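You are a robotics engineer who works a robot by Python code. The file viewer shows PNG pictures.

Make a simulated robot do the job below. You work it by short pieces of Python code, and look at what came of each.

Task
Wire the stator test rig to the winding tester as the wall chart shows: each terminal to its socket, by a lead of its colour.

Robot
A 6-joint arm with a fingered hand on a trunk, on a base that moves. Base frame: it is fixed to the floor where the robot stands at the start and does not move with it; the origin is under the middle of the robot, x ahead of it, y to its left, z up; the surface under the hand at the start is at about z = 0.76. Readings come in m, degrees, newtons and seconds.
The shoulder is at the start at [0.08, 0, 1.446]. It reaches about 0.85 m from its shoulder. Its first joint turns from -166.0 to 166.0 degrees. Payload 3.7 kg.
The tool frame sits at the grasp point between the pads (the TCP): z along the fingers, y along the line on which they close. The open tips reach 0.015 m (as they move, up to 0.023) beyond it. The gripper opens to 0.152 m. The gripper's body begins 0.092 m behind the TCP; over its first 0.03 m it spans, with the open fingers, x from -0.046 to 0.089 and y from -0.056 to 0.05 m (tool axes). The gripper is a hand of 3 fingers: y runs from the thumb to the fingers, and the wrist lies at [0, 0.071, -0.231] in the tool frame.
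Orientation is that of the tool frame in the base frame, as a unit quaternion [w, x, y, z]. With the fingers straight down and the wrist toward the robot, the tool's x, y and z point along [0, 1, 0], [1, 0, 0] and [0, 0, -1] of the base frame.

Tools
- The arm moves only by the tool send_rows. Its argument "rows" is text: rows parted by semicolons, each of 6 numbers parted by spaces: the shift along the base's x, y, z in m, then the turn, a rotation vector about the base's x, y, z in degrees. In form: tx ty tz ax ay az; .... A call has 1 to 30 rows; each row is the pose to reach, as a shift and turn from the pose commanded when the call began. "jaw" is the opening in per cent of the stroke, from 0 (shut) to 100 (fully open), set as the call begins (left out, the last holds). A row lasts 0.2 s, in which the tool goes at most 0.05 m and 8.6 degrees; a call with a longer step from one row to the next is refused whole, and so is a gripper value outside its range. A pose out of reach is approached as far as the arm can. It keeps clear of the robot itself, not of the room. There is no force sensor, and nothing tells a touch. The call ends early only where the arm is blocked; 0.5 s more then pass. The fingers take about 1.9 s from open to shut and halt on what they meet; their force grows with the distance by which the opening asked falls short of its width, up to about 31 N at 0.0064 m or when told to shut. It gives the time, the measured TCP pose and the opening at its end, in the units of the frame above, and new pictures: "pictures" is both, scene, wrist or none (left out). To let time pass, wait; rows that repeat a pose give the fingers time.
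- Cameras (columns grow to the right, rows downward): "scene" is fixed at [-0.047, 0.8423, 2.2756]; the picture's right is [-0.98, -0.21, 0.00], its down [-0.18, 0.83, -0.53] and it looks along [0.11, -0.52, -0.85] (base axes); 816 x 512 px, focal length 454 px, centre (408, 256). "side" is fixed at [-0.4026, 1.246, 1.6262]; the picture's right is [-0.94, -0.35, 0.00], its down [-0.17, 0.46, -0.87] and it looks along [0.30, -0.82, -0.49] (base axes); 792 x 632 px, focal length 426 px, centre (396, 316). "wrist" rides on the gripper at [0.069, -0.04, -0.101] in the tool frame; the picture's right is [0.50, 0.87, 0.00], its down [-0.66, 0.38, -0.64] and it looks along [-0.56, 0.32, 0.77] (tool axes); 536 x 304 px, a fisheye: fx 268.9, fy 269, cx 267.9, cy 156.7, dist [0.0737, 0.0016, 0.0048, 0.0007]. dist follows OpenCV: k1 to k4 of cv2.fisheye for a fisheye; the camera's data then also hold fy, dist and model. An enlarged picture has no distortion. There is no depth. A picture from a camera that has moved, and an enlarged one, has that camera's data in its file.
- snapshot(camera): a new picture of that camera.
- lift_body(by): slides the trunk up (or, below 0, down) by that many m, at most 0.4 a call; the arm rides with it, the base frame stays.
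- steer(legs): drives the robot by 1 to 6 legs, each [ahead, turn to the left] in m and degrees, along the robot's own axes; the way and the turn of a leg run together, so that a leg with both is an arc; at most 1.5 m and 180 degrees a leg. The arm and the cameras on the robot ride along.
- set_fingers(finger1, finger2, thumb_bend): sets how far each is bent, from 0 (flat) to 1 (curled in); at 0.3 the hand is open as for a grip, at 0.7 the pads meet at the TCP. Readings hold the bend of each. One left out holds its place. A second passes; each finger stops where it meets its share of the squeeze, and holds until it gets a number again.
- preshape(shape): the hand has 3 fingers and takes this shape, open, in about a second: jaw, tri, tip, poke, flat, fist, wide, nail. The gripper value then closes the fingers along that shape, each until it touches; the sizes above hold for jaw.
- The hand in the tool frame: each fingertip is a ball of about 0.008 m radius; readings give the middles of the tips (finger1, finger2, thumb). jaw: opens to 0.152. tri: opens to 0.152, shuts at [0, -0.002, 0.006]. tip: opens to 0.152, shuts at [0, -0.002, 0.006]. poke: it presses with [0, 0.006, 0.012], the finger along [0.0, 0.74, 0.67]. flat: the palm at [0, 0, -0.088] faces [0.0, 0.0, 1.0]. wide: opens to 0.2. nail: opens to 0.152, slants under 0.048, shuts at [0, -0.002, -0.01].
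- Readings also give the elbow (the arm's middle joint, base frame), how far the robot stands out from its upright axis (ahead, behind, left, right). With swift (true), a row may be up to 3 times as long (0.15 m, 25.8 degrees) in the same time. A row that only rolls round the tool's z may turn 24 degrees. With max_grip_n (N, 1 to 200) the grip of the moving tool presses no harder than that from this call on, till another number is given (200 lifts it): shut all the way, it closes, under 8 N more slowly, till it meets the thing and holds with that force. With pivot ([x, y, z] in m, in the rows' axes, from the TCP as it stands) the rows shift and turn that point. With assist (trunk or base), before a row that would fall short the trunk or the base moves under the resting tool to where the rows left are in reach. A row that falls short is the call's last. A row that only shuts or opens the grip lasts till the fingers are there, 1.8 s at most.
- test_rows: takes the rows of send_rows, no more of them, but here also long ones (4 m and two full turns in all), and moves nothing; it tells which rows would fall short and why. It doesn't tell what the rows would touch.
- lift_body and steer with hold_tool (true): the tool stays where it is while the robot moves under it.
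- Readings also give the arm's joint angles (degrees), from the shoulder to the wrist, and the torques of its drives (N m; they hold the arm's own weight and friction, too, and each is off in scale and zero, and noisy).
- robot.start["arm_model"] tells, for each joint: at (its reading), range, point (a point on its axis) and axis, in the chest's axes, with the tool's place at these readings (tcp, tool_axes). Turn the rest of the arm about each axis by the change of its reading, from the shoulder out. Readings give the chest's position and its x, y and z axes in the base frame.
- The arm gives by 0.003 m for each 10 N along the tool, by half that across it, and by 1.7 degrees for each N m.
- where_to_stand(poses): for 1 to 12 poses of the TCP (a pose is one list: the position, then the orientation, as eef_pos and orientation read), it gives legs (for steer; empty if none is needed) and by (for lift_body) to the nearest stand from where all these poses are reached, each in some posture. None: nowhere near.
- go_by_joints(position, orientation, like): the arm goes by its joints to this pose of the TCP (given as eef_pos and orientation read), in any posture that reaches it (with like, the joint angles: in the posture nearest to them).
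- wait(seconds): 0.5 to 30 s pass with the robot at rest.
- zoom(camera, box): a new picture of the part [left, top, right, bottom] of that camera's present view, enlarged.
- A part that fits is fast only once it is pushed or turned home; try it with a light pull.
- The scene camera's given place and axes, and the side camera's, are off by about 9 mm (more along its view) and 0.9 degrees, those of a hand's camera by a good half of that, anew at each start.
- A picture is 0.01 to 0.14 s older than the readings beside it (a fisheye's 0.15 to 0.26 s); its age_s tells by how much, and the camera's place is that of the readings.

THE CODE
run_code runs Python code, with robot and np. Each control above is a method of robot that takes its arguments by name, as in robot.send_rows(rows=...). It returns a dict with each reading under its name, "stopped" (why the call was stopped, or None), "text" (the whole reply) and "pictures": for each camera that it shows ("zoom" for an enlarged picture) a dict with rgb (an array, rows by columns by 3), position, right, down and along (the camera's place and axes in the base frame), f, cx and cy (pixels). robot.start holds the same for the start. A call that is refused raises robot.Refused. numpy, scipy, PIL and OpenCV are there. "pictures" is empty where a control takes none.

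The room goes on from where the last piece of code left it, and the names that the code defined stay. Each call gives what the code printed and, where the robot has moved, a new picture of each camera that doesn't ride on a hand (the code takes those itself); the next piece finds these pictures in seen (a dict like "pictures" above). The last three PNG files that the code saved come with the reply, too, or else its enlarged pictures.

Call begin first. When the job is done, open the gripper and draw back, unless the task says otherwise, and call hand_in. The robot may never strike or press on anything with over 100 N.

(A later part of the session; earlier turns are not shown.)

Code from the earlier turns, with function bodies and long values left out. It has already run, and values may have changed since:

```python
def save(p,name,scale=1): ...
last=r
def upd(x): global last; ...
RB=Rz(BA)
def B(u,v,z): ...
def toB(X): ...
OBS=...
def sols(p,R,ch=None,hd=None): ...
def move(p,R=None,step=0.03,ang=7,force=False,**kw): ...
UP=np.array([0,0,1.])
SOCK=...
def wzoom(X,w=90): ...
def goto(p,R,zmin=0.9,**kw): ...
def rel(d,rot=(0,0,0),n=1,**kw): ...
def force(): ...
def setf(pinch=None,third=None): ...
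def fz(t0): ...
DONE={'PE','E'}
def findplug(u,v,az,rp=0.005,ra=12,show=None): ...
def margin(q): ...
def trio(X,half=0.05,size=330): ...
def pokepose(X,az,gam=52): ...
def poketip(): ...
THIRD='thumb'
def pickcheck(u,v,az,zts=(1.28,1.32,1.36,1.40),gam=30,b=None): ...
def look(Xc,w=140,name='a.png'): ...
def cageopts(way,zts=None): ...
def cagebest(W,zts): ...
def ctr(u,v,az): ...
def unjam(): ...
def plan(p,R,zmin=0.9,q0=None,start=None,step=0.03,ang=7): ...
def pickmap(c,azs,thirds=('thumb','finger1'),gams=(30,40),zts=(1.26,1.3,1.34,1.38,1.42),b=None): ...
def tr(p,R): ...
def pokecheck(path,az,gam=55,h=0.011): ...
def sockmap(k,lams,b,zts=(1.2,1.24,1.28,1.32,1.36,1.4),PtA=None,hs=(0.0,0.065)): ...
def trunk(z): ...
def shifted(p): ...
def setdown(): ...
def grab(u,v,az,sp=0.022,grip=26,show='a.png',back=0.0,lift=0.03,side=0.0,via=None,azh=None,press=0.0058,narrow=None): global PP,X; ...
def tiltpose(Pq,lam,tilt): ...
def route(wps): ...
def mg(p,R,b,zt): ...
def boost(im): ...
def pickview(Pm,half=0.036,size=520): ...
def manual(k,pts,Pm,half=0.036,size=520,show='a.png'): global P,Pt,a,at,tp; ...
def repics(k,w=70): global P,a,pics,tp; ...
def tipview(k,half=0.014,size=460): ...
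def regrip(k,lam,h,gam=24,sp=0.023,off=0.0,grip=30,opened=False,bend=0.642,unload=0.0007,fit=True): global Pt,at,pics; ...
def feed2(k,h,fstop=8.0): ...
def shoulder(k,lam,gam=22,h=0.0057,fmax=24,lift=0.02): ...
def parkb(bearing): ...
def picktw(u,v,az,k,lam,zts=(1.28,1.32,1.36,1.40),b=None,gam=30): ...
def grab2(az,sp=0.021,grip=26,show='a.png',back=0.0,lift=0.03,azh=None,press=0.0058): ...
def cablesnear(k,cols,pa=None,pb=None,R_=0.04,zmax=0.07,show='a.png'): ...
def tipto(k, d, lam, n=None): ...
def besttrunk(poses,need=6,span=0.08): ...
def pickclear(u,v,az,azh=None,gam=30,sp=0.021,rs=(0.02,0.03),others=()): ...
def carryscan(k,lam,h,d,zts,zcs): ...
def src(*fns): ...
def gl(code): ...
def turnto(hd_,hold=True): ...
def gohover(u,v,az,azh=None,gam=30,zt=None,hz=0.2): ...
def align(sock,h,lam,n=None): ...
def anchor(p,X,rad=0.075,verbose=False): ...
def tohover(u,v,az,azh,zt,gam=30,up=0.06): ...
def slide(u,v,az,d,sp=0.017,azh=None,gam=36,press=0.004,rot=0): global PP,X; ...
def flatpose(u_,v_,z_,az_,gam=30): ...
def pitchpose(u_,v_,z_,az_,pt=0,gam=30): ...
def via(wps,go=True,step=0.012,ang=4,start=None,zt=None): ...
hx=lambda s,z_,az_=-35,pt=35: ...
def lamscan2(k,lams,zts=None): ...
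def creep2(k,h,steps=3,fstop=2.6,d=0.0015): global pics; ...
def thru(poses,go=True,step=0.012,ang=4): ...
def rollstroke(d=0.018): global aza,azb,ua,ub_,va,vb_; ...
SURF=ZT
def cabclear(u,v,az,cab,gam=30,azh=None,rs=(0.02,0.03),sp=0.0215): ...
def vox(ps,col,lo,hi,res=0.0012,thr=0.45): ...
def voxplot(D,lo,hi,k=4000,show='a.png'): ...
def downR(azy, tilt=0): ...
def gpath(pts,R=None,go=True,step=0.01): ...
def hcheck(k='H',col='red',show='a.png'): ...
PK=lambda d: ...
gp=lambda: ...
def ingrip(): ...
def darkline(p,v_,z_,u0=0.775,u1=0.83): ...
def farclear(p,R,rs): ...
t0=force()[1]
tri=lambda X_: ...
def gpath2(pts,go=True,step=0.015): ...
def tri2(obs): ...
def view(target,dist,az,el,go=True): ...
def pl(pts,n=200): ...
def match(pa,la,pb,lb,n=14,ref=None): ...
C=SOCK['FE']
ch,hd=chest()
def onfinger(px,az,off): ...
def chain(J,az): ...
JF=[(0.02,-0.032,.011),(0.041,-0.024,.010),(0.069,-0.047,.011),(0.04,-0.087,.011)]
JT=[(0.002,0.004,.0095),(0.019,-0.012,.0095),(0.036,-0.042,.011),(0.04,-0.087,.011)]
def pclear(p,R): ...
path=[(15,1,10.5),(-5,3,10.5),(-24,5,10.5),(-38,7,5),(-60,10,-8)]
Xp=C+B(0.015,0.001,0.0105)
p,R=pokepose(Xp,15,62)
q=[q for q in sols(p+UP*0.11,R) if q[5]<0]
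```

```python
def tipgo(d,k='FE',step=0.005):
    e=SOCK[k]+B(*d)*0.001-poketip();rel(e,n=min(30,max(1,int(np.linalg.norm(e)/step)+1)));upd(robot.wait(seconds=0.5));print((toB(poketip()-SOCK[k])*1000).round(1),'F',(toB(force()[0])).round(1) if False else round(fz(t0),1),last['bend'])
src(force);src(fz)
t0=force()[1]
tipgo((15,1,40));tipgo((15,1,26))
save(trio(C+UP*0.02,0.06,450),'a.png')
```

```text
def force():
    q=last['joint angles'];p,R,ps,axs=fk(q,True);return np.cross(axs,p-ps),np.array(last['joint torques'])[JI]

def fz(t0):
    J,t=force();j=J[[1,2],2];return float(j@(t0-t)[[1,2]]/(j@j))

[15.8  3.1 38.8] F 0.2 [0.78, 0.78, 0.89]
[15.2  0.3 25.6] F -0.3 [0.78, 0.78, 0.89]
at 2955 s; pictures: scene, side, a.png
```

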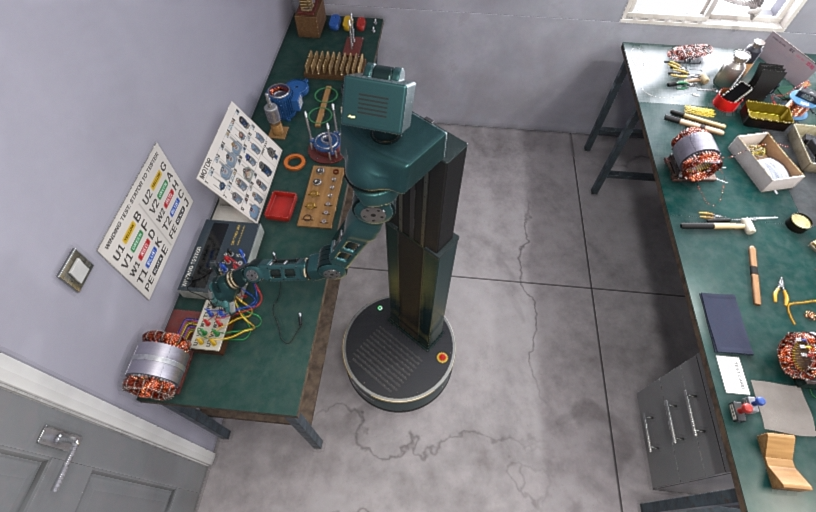

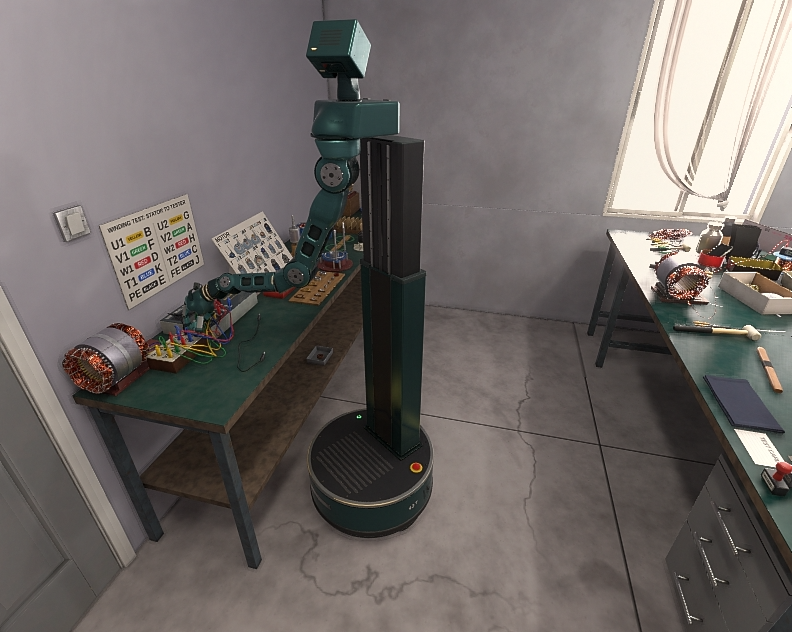

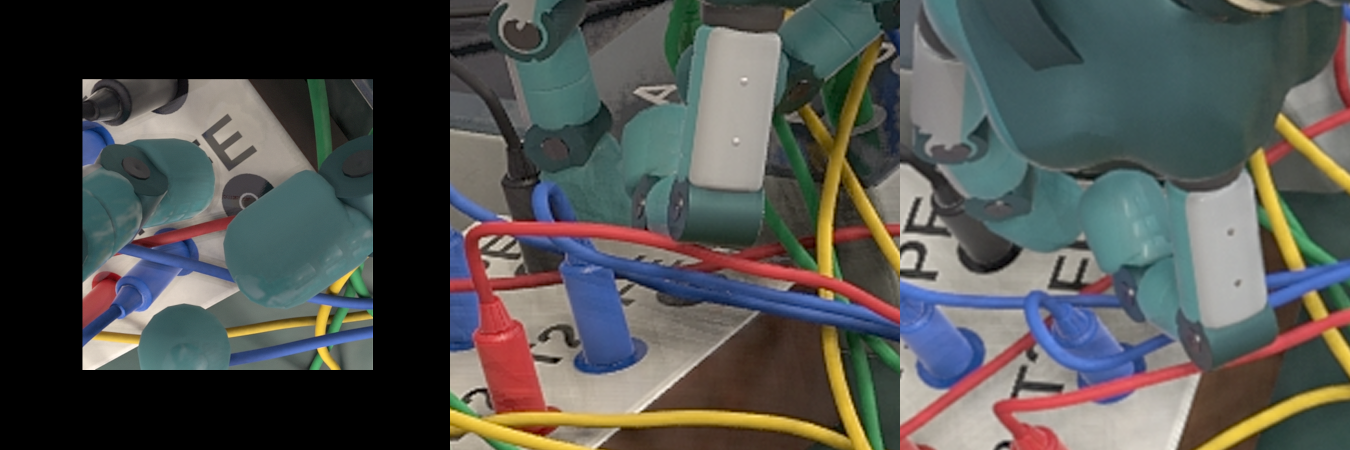

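```python
tipgo((15,0,15));tipgo((15,0,11))
i1=trio(C+UP*0.015,0.06,450)
tipgo((-3,3,11),step=0.003)
save(np.vstack([i1,trio(C+UP*0.015,0.06,450)]),'a.png')
```

```text
[16.6  1.  17.1] F 0.5 [0.78, 0.78, 0.89]
[13.1 -1.5 11. ] F 0.7 [0.78, 0.78, 0.89]
[-2.1  4.8 10. ] F 2.5 [0.78, 0.78, 0.9]
at 2960 s; pictures: scene, side, a.png
```

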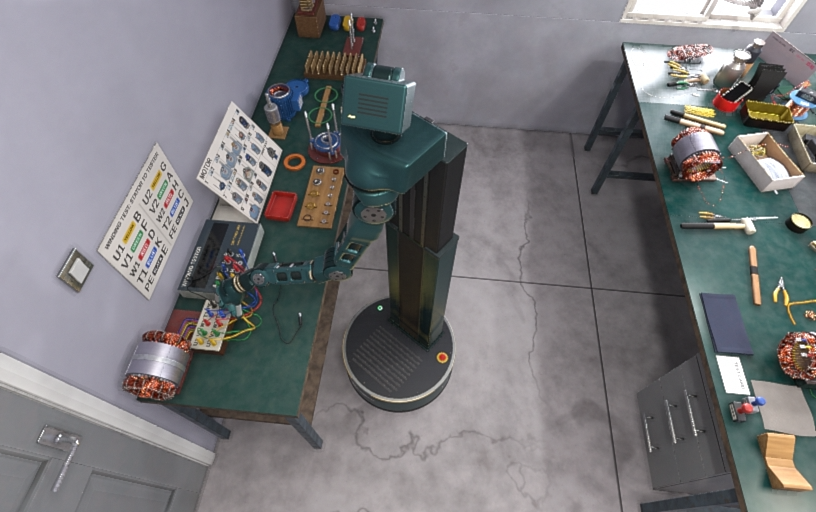

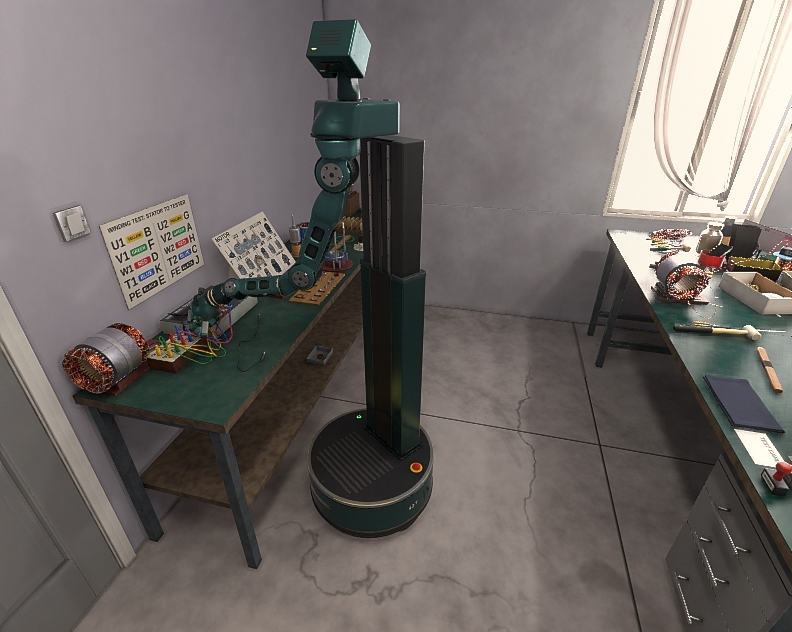

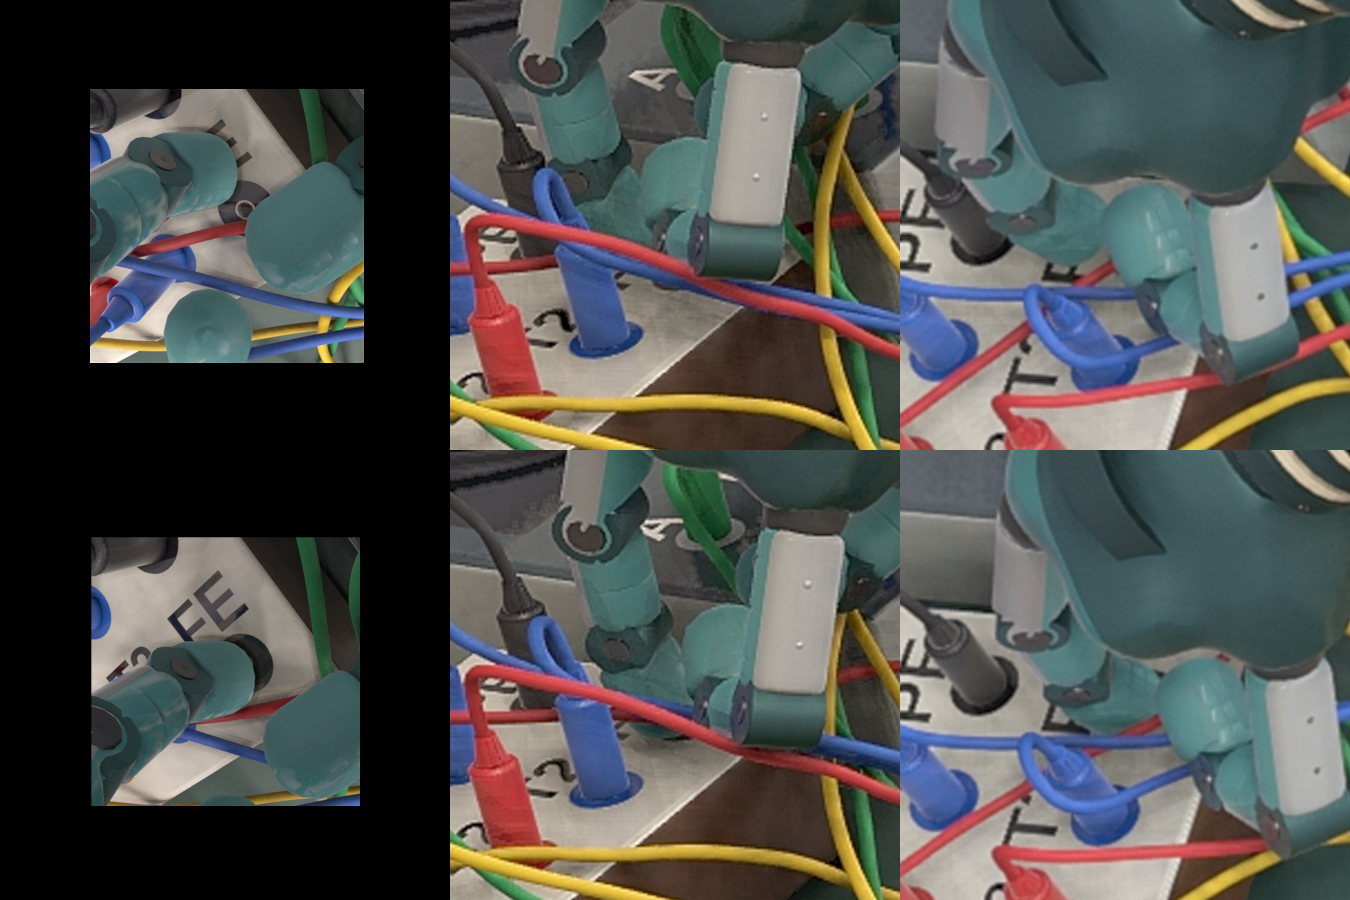

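```python
tipgo((-22,6,11.3),step=0.003)
i1=trio(C+B(-0.015,0,0.01),0.06,450)
tipgo((-37,8,8),step=0.003)
save(np.vstack([i1,trio(C+B(-0.015,0,0.01),0.06,450)]),'a.png')
```

```text
[-23.3   5.4  10.3] F 3.5 [0.78, 0.78, 0.9]
[-35.2   7.2   8. ] F 5.9 [0.78, 0.78, 0.9]
at 2964 s; pictures: scene, side, a.png
```

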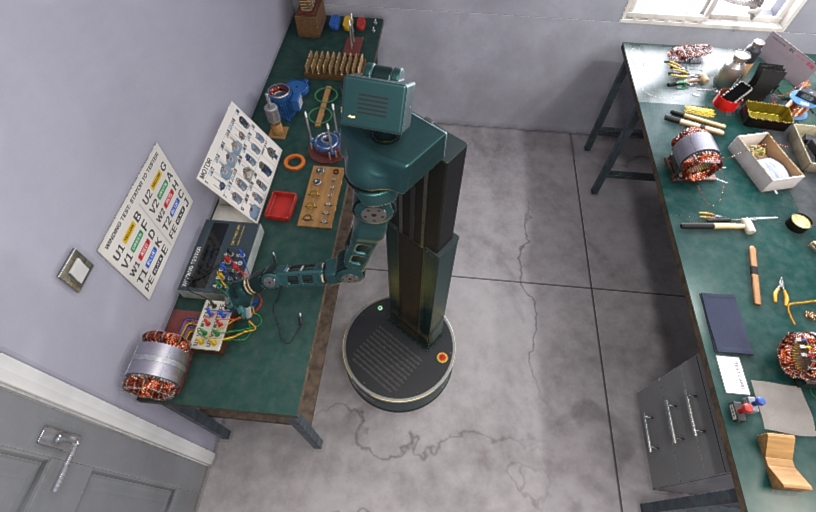

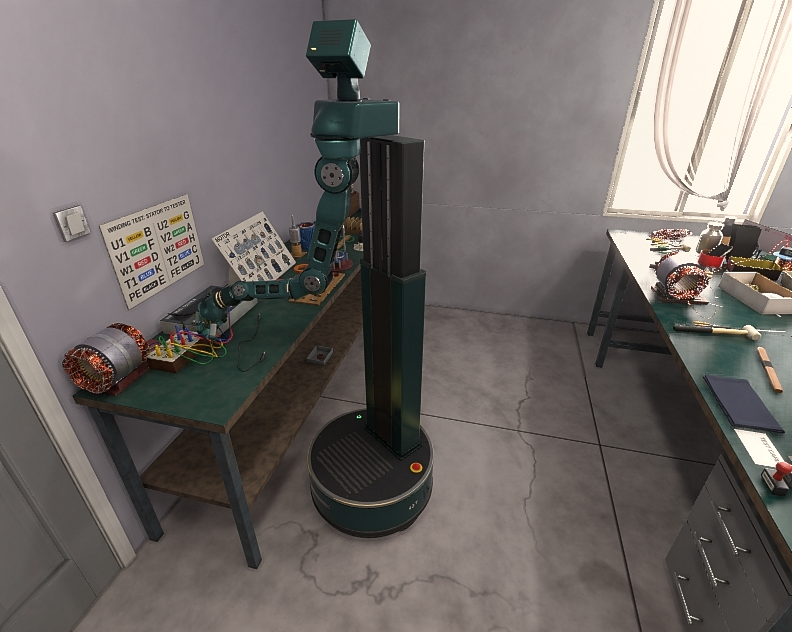

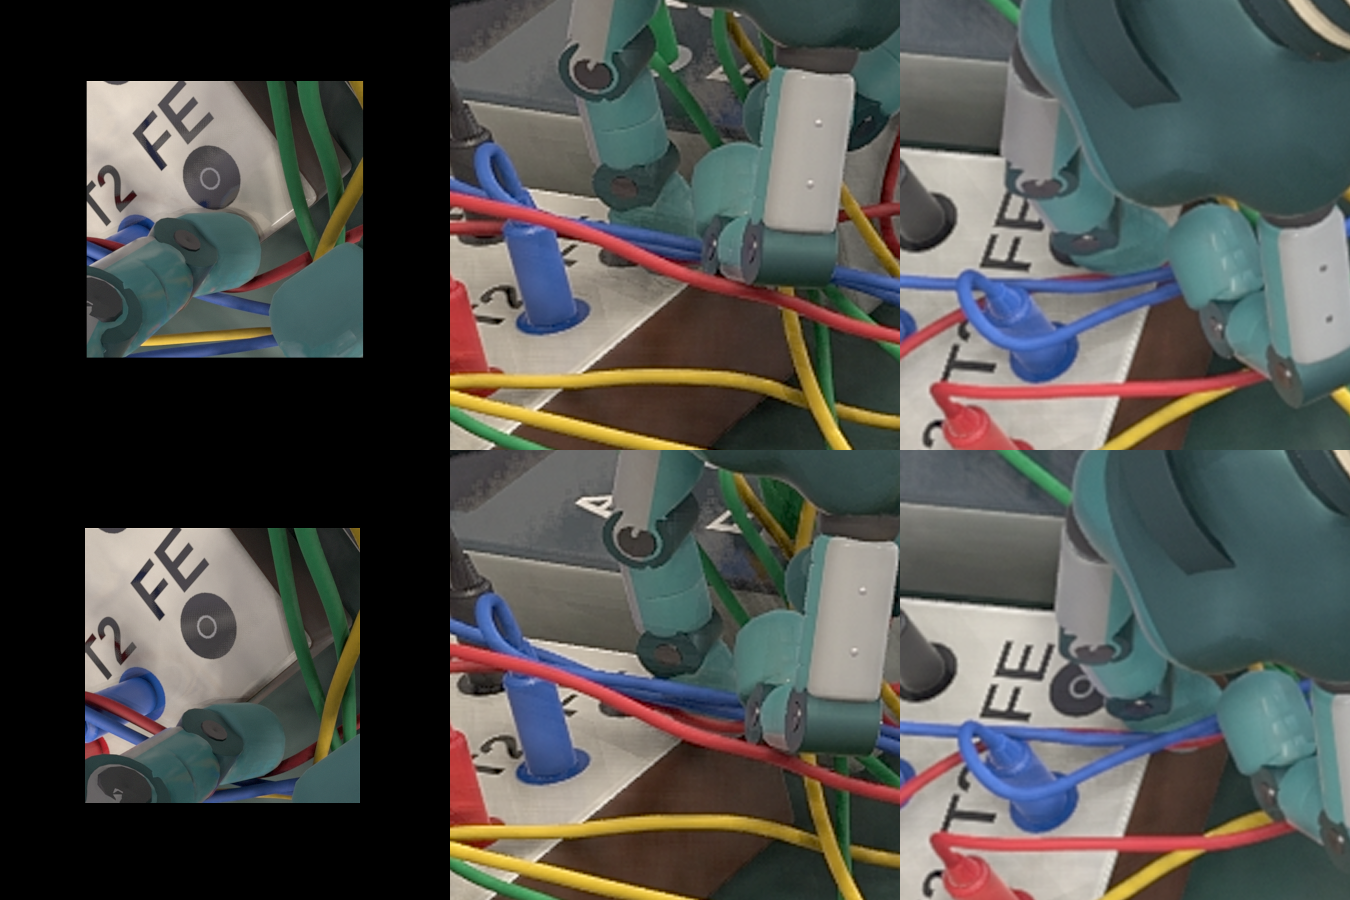

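```python
t0=force()[1]
tipgo((-47,9,1),step=0.003)
s1,s2=look(C+B(-0.03,-0.06,0.01),100)
```

```text
[-46.2   9.2   1.1] F 3.5 [0.78, 0.78, 0.9]
at 2966 s; pictures: scene, side, a.png
```

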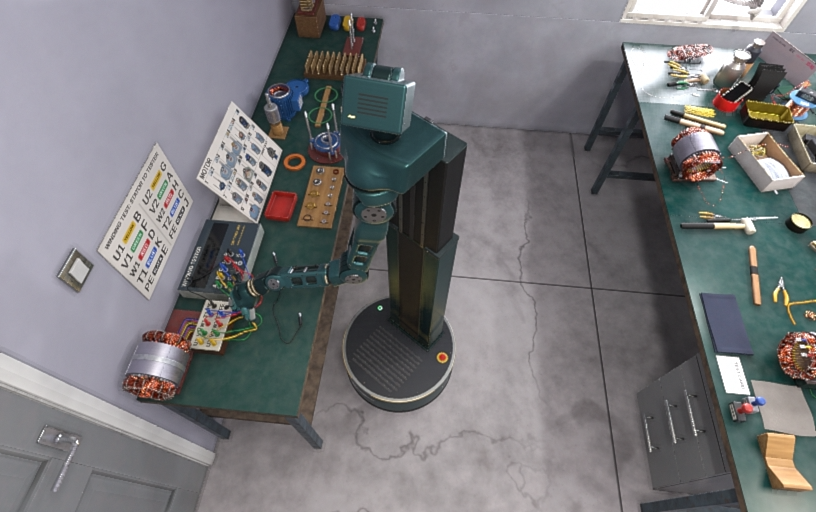

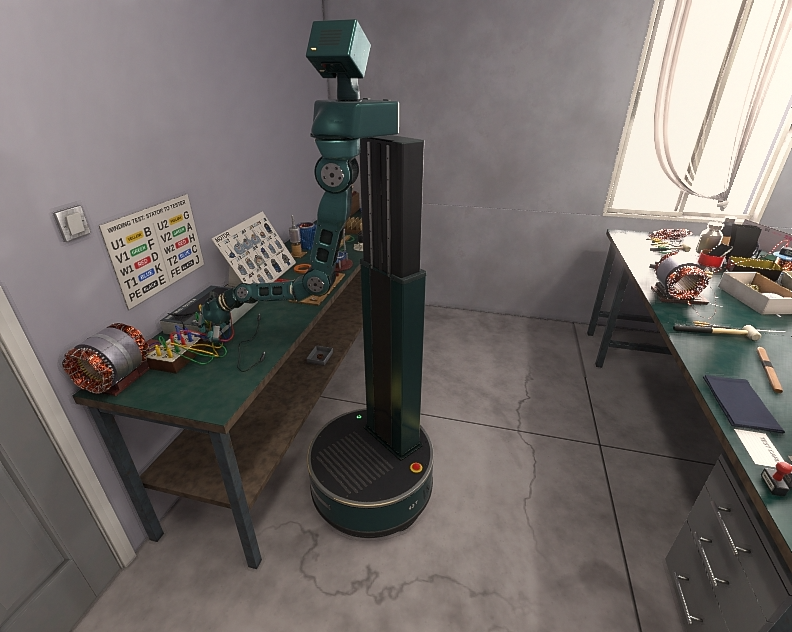

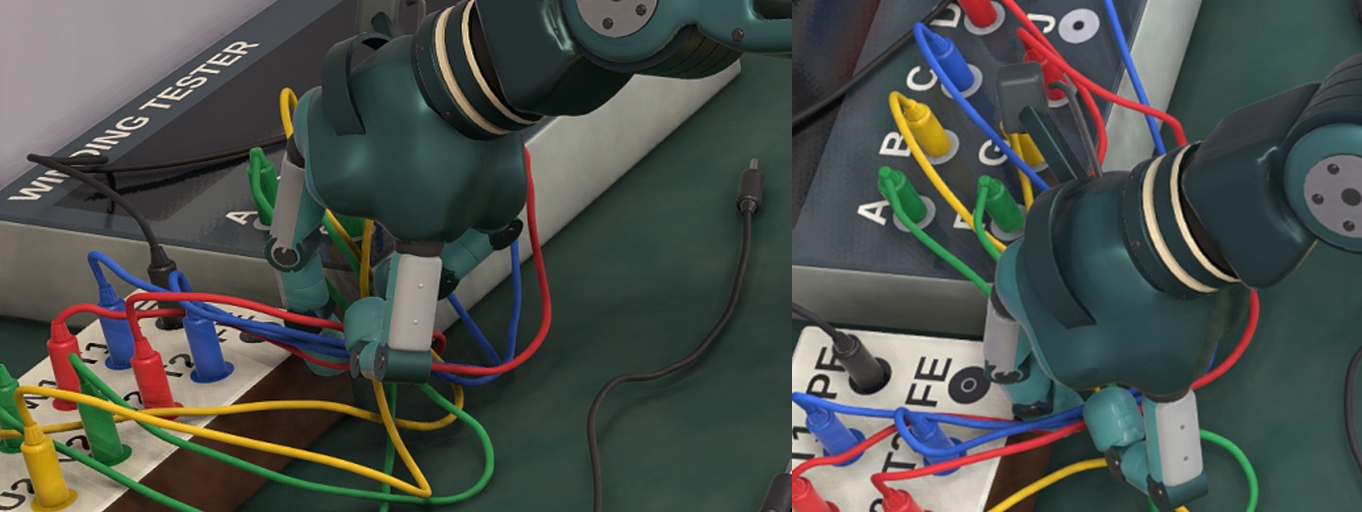

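```python
t0=force()[1]
tipgo((-58,14,-7),step=0.003)
upd(robot.wait(seconds=1))
w=wzoom(C+B(-0.04,0,0.0),240);save(w['rgb'],'b.png')
tipgo((-50,10,3),step=0.003);tipgo((-42,8,16),step=0.003)
s1,s2=look(C+B(-0.03,-0.02,0.02),90)
```

```text
[-55.8  13.4  -6. ] F 6.5 [0.78, 0.78, 0.89]
[-53.1  10.1  -1.1] F -3.5 [0.78, 0.78, 0.92]
[-41.3   9.1  19.1] F -5.2 [0.78, 0.78, 0.88]
at 2974 s; pictures: scene, side, b.png, a.png
```

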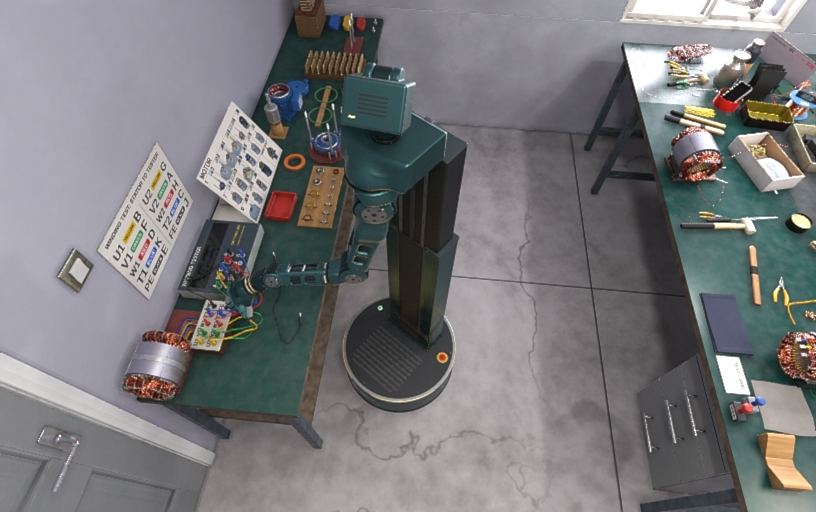

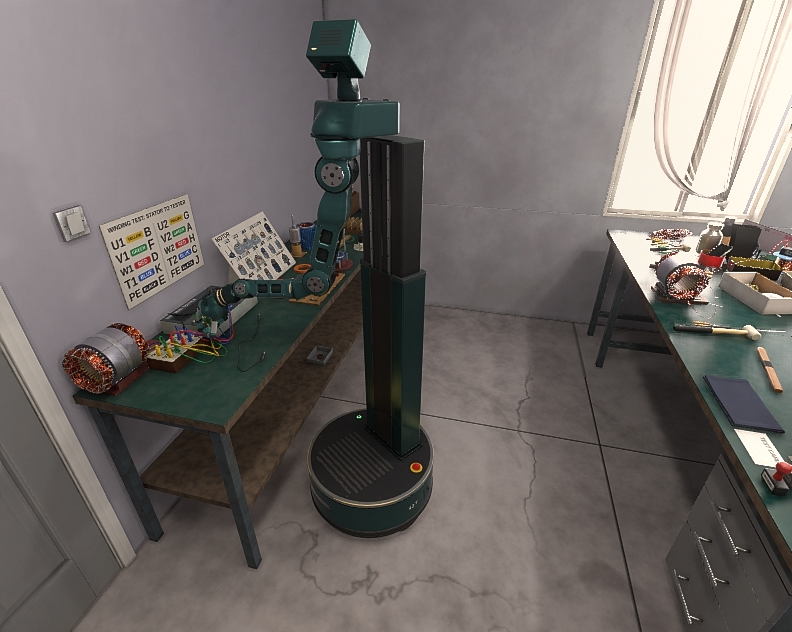

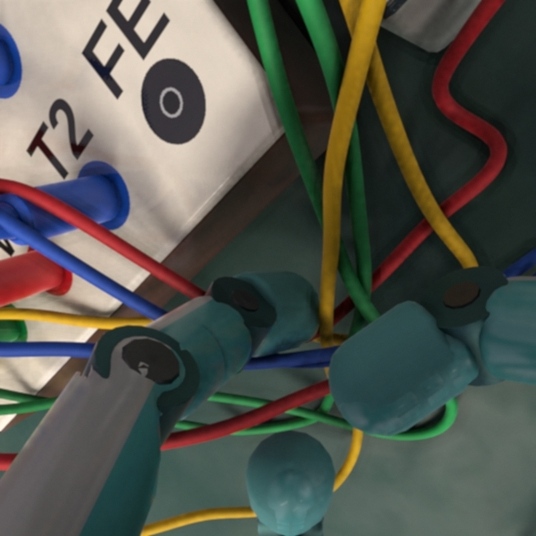

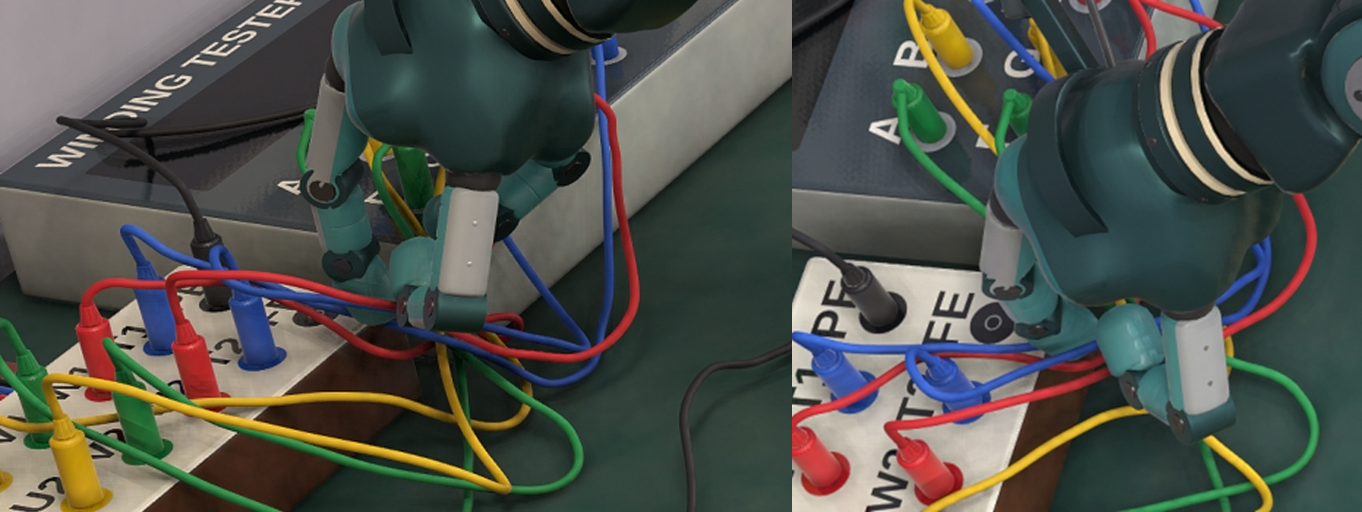

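```python
tipgo((-40,8,45),step=0.005);tipgo((-45,8,100),step=0.01)
look(C+B(-0.03,-0.06,0.02),100,'b.png')
view(SOCK['FE']+UP*0.01,0.25,180,50)
w=wzoom(SOCK['FE']+UP*0.01,220);save(w['rgb'],'c.png')
s1,s2=look(SOCK['FE']+UP*0.01,70)
```

```text
[-40.2   6.6  44.7] F -5.4 [0.78, 0.78, 0.88]
[-46.1   7.6 100. ] F -6.0 [0.78, 0.78, 0.88]
23 [(array([0.645, 0.191, 0.899]), array([ 60.,  -8.,   0.,  86.,  95., -47.,  19.]), 350), (array([0.646, 0.187, 0.9  ]), array([ 65.,  -6.,   0.,  87.,  85., -59.,  21.]), 340)]
at 2982 s; pictures: scene, side, b.png, c.png, a.png
```

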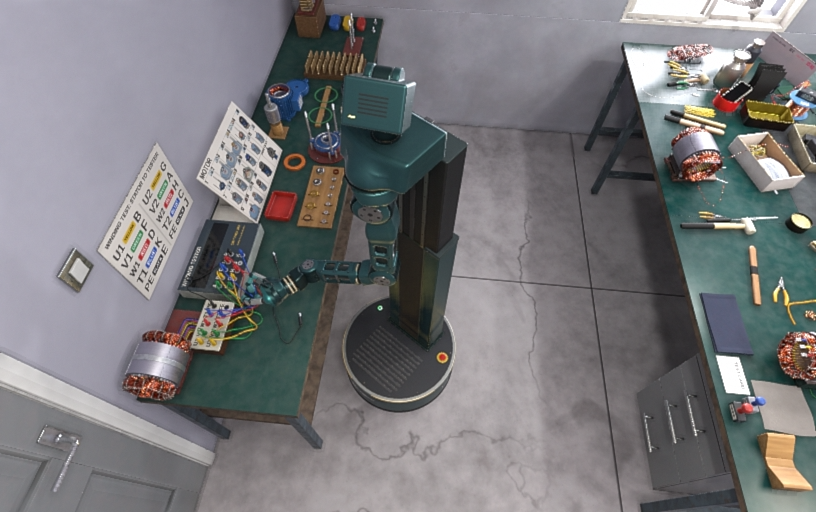

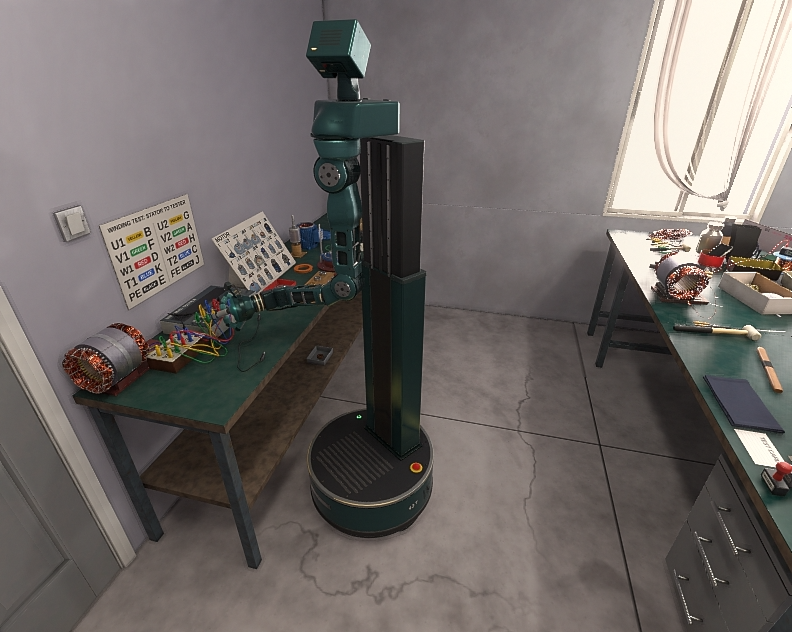

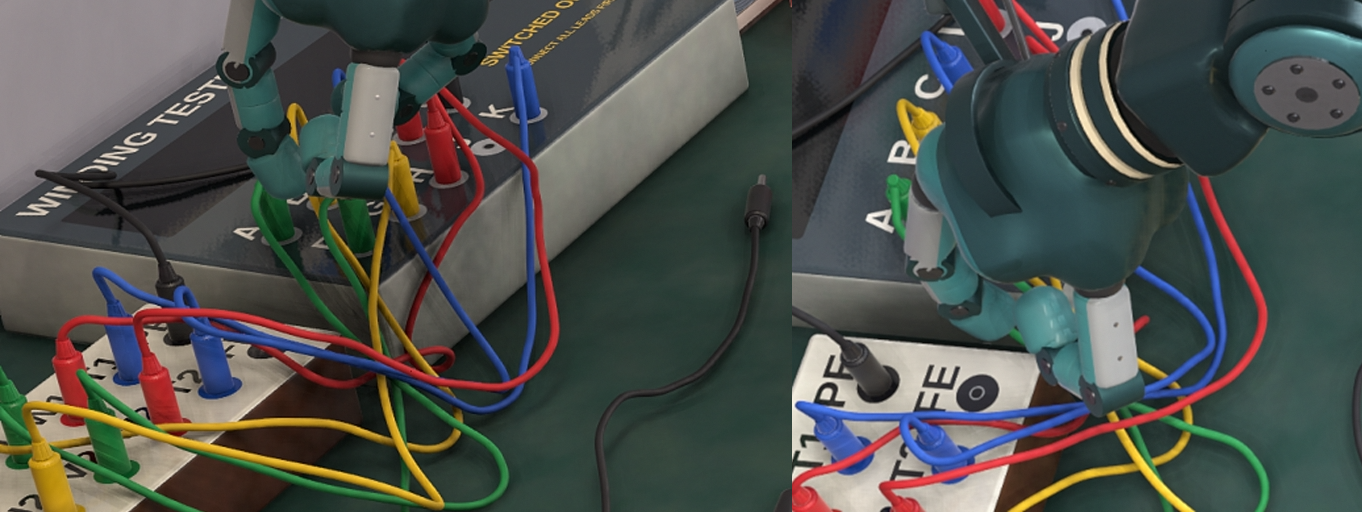

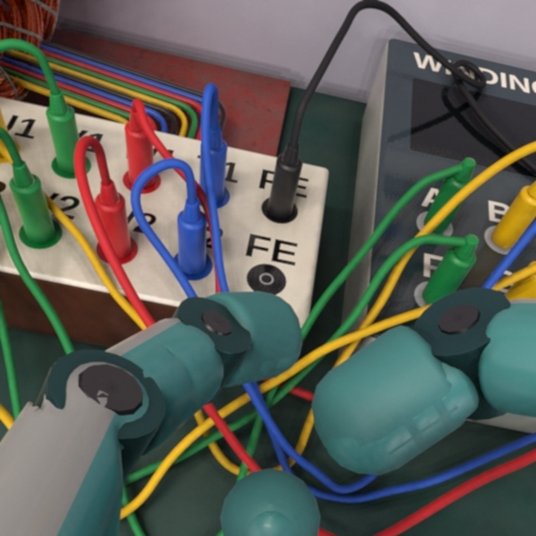

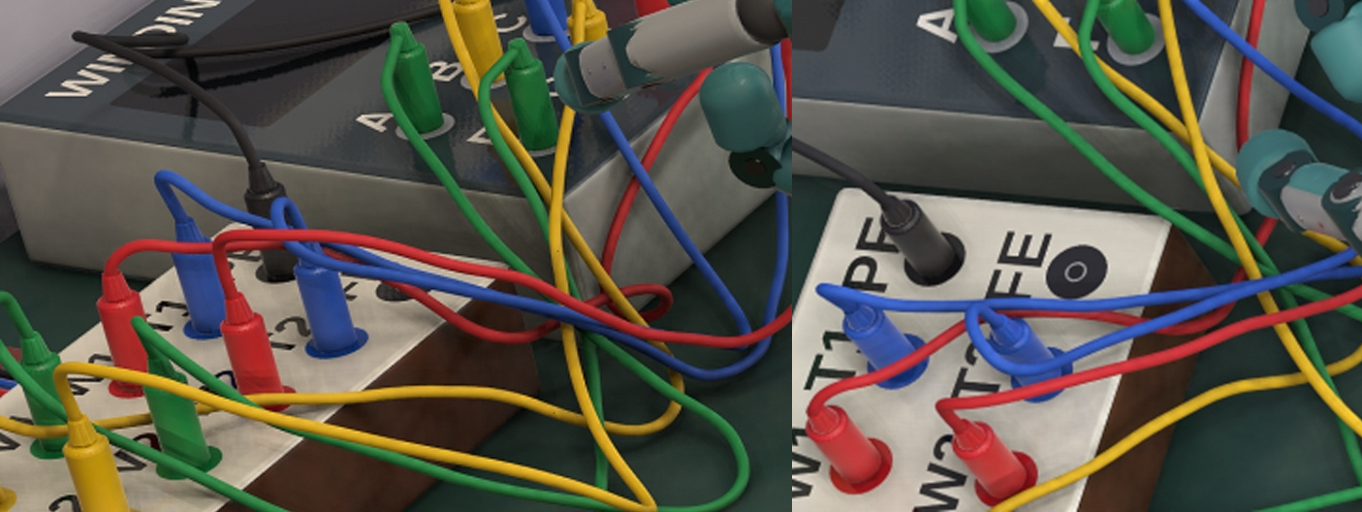

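```python
view(SOCK['J']+UP*0.01,0.25,185,52)
C=SOCK['J'];w=wzoom(C+UP*0.01,170);save(w['rgb'],'c.png')
s1,s2=look(C+UP*0.01,50)
```

```text
23 [(array([0.651, 0.022, 0.914]), array([ 81.,  -6.,   0.,  86., 109., -44.,  33.]), 30), (array([0.65 , 0.018, 0.913]), array([ 87.,  -4.,   0.,  83., 102., -57.,  33.]), 20)]
at 2985 s; pictures: scene, side, c.png, a.png
```

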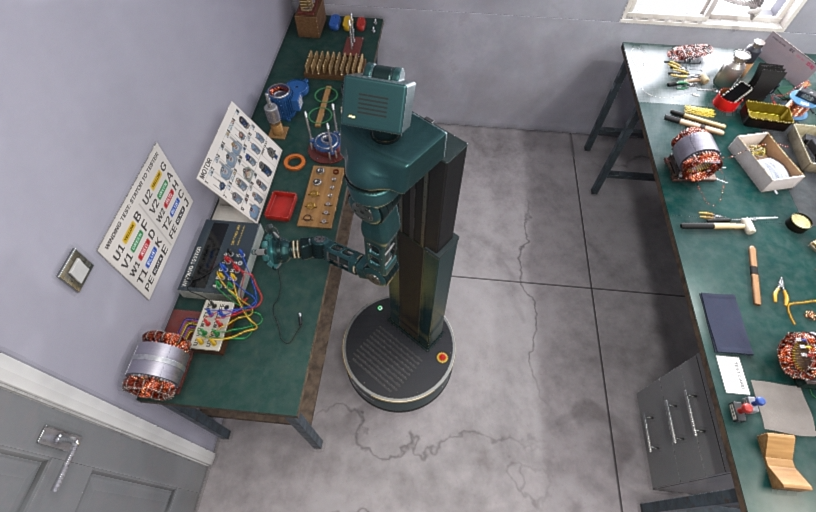

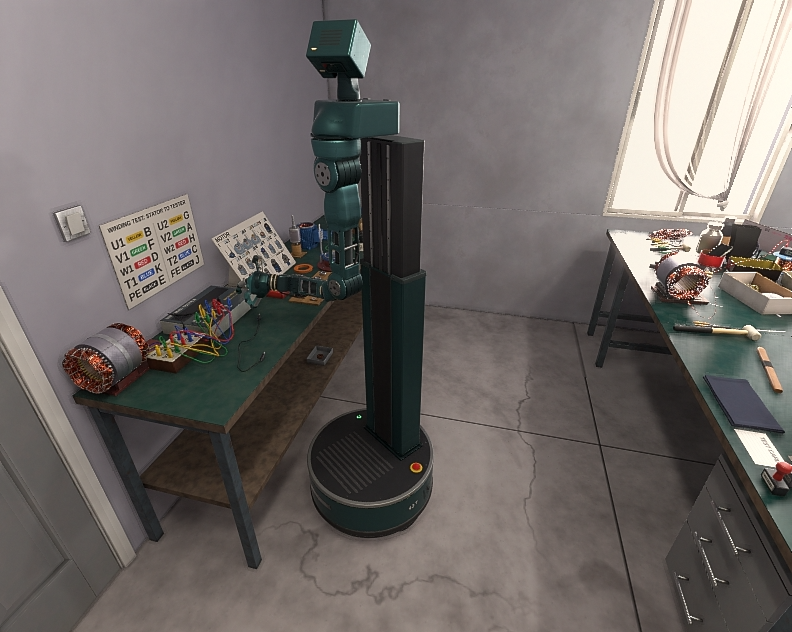

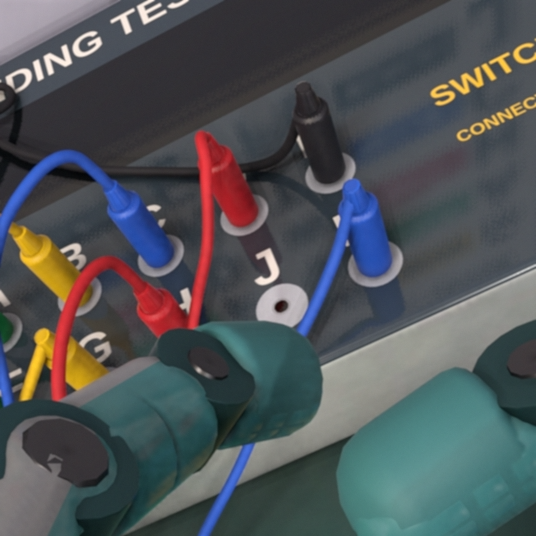

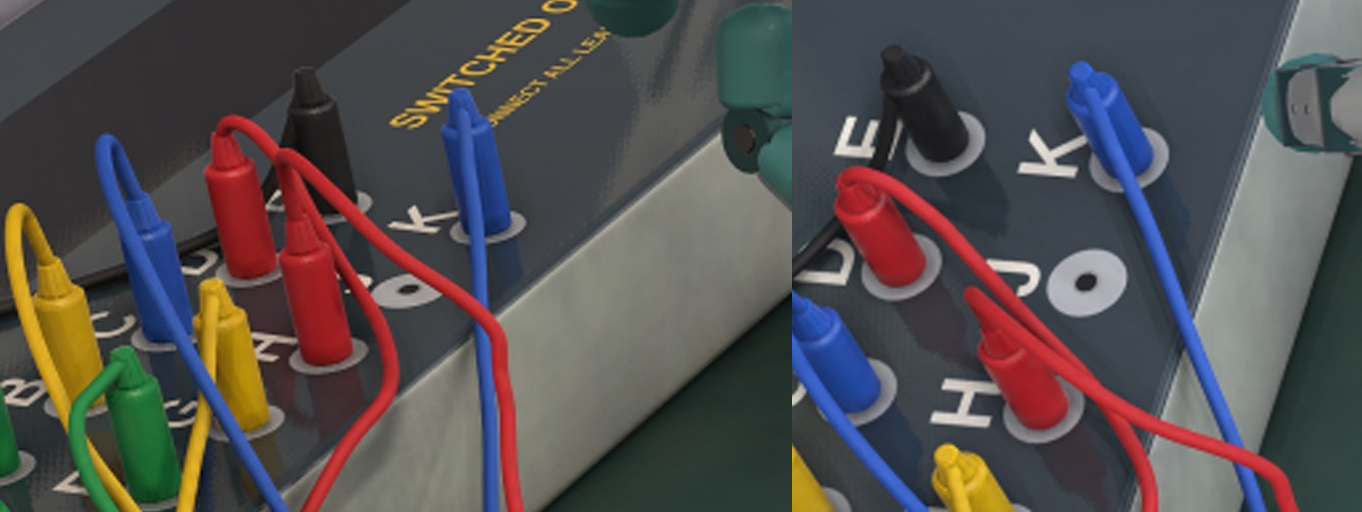

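```python
wA,s1A,s2A=anchor(w,C),anchor(s1,C),anchor(s2,C)
S1=lambda l:[(x,y+60) for x,y in l];S2=lambda l:[(x-792+130,y) for x,y in l]
sideD=S1([(235,122),(270,150),(310,205),(350,275),(380,325),(392,375),(380,410),(335,470)])
print('D cord');match(wA,[(204,140),(207,200),(206,250),(200,295),(193,328)],s1A,sideD,n=8,ref=C)
match(s2A,S2([(870,180),(930,215),(1000,285),(1060,350),(1110,410),(1140,460)]),s1A,sideD,n=9,ref=C)
print('K cord');match(wA,[(349,200),(338,250),(320,295),(303,335)],s1A,S1([(463,100),(471,170),(480,270),(485,350),(490,450)]),n=6,ref=C)
match(s2A,S2([(1090,90),(1125,180),(1180,310),(1240,450)]),s1A,S1([(463,100),(471,170),(480,270),(485,350),(490,450)]),n=8,ref=C);
```

```text
D cord
[38.6  0.2 41.2] err 0.1
[30.9  3.1 38.6] err 0.1
[24.2  6.1 35.2] err 0.2
[18.   9.5 31.3] err 0.1
[11.9 13.2 27.3] err 0.0
[ 6.  17.6 23.7] err 0.0
[-0.1 22.2 20.3] err 0.1
[-6.4 27.1 17.8] err 0.1
[36.5  1.9 41.7] err 0.0
[26.7  5.5 38.3] err 0.0
[19.1  8.8 31.7] err 0.1
[10.2 15.  28.2] err 0.0
[ 2.8 20.1 22.2] err 0.0
[-5.3 26.  17.4] err 0.0
[-14.5  33.9  15.6] err 0.0
[-21.2  39.6   9.2] err 0.0
[-28.7  48.5   6.5] err 0.3
K cord
[ -2.1 -31.6  34.9] err 0.1
[ -4.6 -27.1  28. ] err 0.0
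[ -7.5 -22.2  21.4] err 0.1
[-11.  -16.1  16.5] err 0.0
[-14.9  -9.8  11.7] err 0.0
[-18.9  -3.3   7.2] err 0.0
[ -0.6 -33.1  31.1] err 0.0
[ -0.8 -30.1  13.6] err 0.0
[ -5.  -22.4   3.9] err 0.0
[-12.5 -11.2   0.5] err 0.0
[-21.1   1.5  -0.2] err 0.0
[-30.2  14.7   0.3] err 0.0
[-39.5  28.1   1.3] err 0.0
[-49.2  41.9   3.4] err 0.0
at 2985 s; pictures: none, as the robot has not moved
```

```python
rel(B(-0.05,0,0.06),n=4)
upd(robot.preshape(shape='tip'));setf(0.56,0.56);setf(0.644,0.6);print(last['fingertips'],THIRD,SURF)
parkb(25)
r=findplug(0.64,-0.03,-62,rp=0.02,ra=20,show='a.png');rA=findplug(0.475,0.21,-70,rp=0.03,ra=25,show='b.png')
pickcheck(*r,zts=(1.25,1.29,1.32));picktw(*r,'J',226,zts=(1.25,1.29,1.33,1.37,1.40));pickclear(*r)
```

```text
[[0.0192, 0.0119, 0.0061], [-0.018, 0.0112, 0.007], [-0.0004, -0.0277, 0.0064]] thumb 0.759
plug [  0.6479  -0.0571 -64.4647   0.2202]
plug [  0.4907   0.1885 -73.0996   0.4434]
1.25 [[([47, 10, 0, 68, -104, -76, -75], 37, 0.027)], [([47, 8, 0, 85, -100, -73, -90], 35, 0.087)]]
1.29 [[([47, 14, 0, 53, -106, -79, -64], 33, 0.027)], [([47, 9, 0, 74, -102, -75, -80], 36, 0.087)]]
1.32 [[([47, 20, 0, 36, -108, -82, -53], 16, 0.027)], [([47, 11, 0, 65, -104, -76, -73], 38, 0.087)]]
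(np.float64(0.648), np.float64(-0.057), -64) J 226 1.25:m35 j5 -103 - | 1.29:m33 j5 -106 s0 tw44 | 1.33:m4 j5 -108 s7 tw37 | 1.37:- s16 | 1.40:- s18
(np.float64(0.6478780313379088), np.float64(-0.05713560400569447), np.float64(-64.46473989889111), np.float64(-64.46473989889111), 30) [('f1', (87.3, 'tester'), [619.0, -45.0, 768.0]), ('f2', (49.0, 'tester'), [657.0, -27.0, 768.0]), ('th', (58.1, 'tester'), [648.0, -57.0, 808.0])]
at 2997 s; pictures: scene, side, a.png, b.png
```

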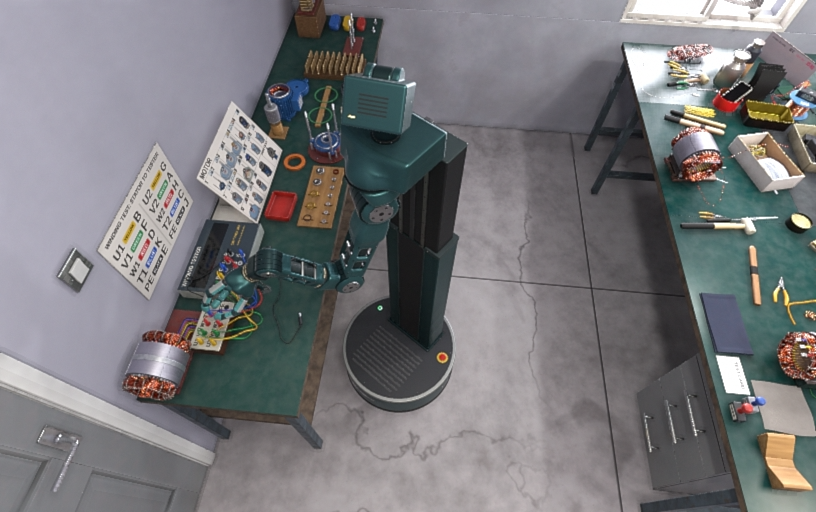

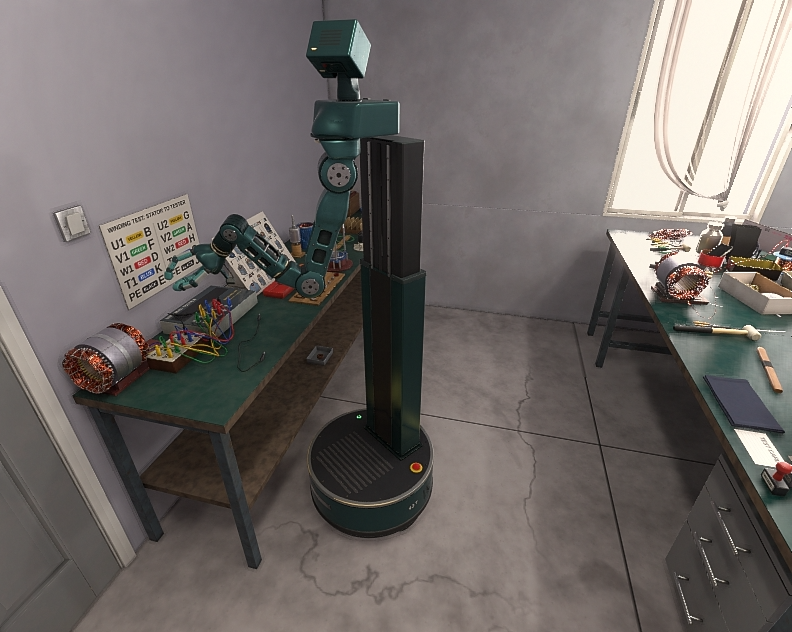

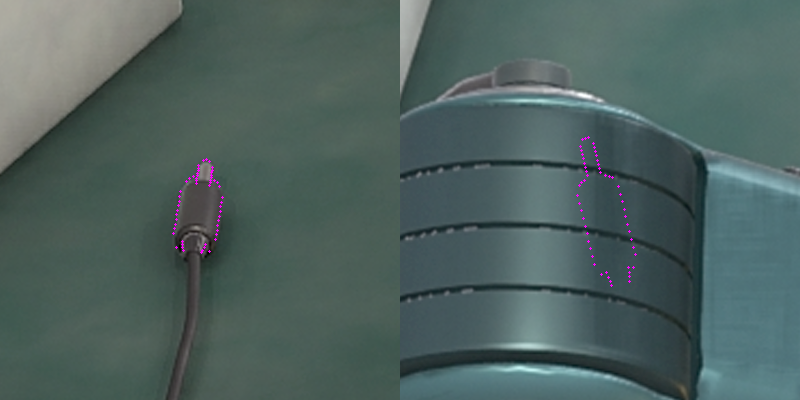

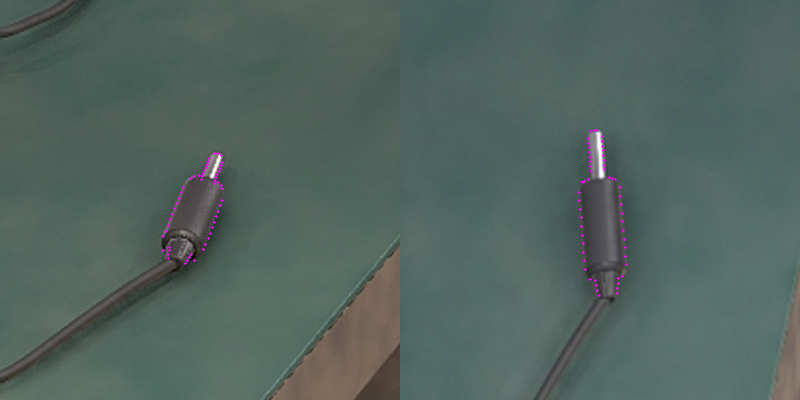

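```python
parkb(-22)
r=findplug(0.648,-0.055,-63,rp=0.01,ra=15,show='a.png')
pickcheck(*r,zts=(1.25,1.29));picktw(*r,'J',226,zts=(1.25,1.29,1.33,1.37,1.40));pickclear(*r)
```

```text
plug [  0.647   -0.0556 -64.5308   0.407 ]
1.25 [[([46, 10, 0, 68, -103, -76, -76], 37, 0.027)], [([46, 8, 0, 85, -100, -73, -90], 35, 0.087)]]
1.29 [[([46, 14, 0, 53, -106, -79, -64], 33, 0.027)], [([46, 9, 0, 74, -102, -75, -81], 36, 0.087)]]
(np.float64(0.647), np.float64(-0.056), -65) J 226 1.25:m34 j5 -103 - | 1.29:m33 j5 -105 s0 tw44 | 1.33:m5 j5 -108 s7 tw37 | 1.37:- s16 | 1.40:- s18
(np.float64(0.6469512299841336), np.float64(-0.05561033342043993), np.float64(-64.53078250759405), np.float64(-64.53078250759405), 30) [('f1', (88.2, 'tester'), [618.0, -44.0, 768.0]), ('f2', (49.8, 'tester'), [656.0, -26.0, 768.0]), ('th', (59.0, 'tester'), [647.0, -56.0, 808.0])]
at 3000 s; pictures: scene, side, a.png
```

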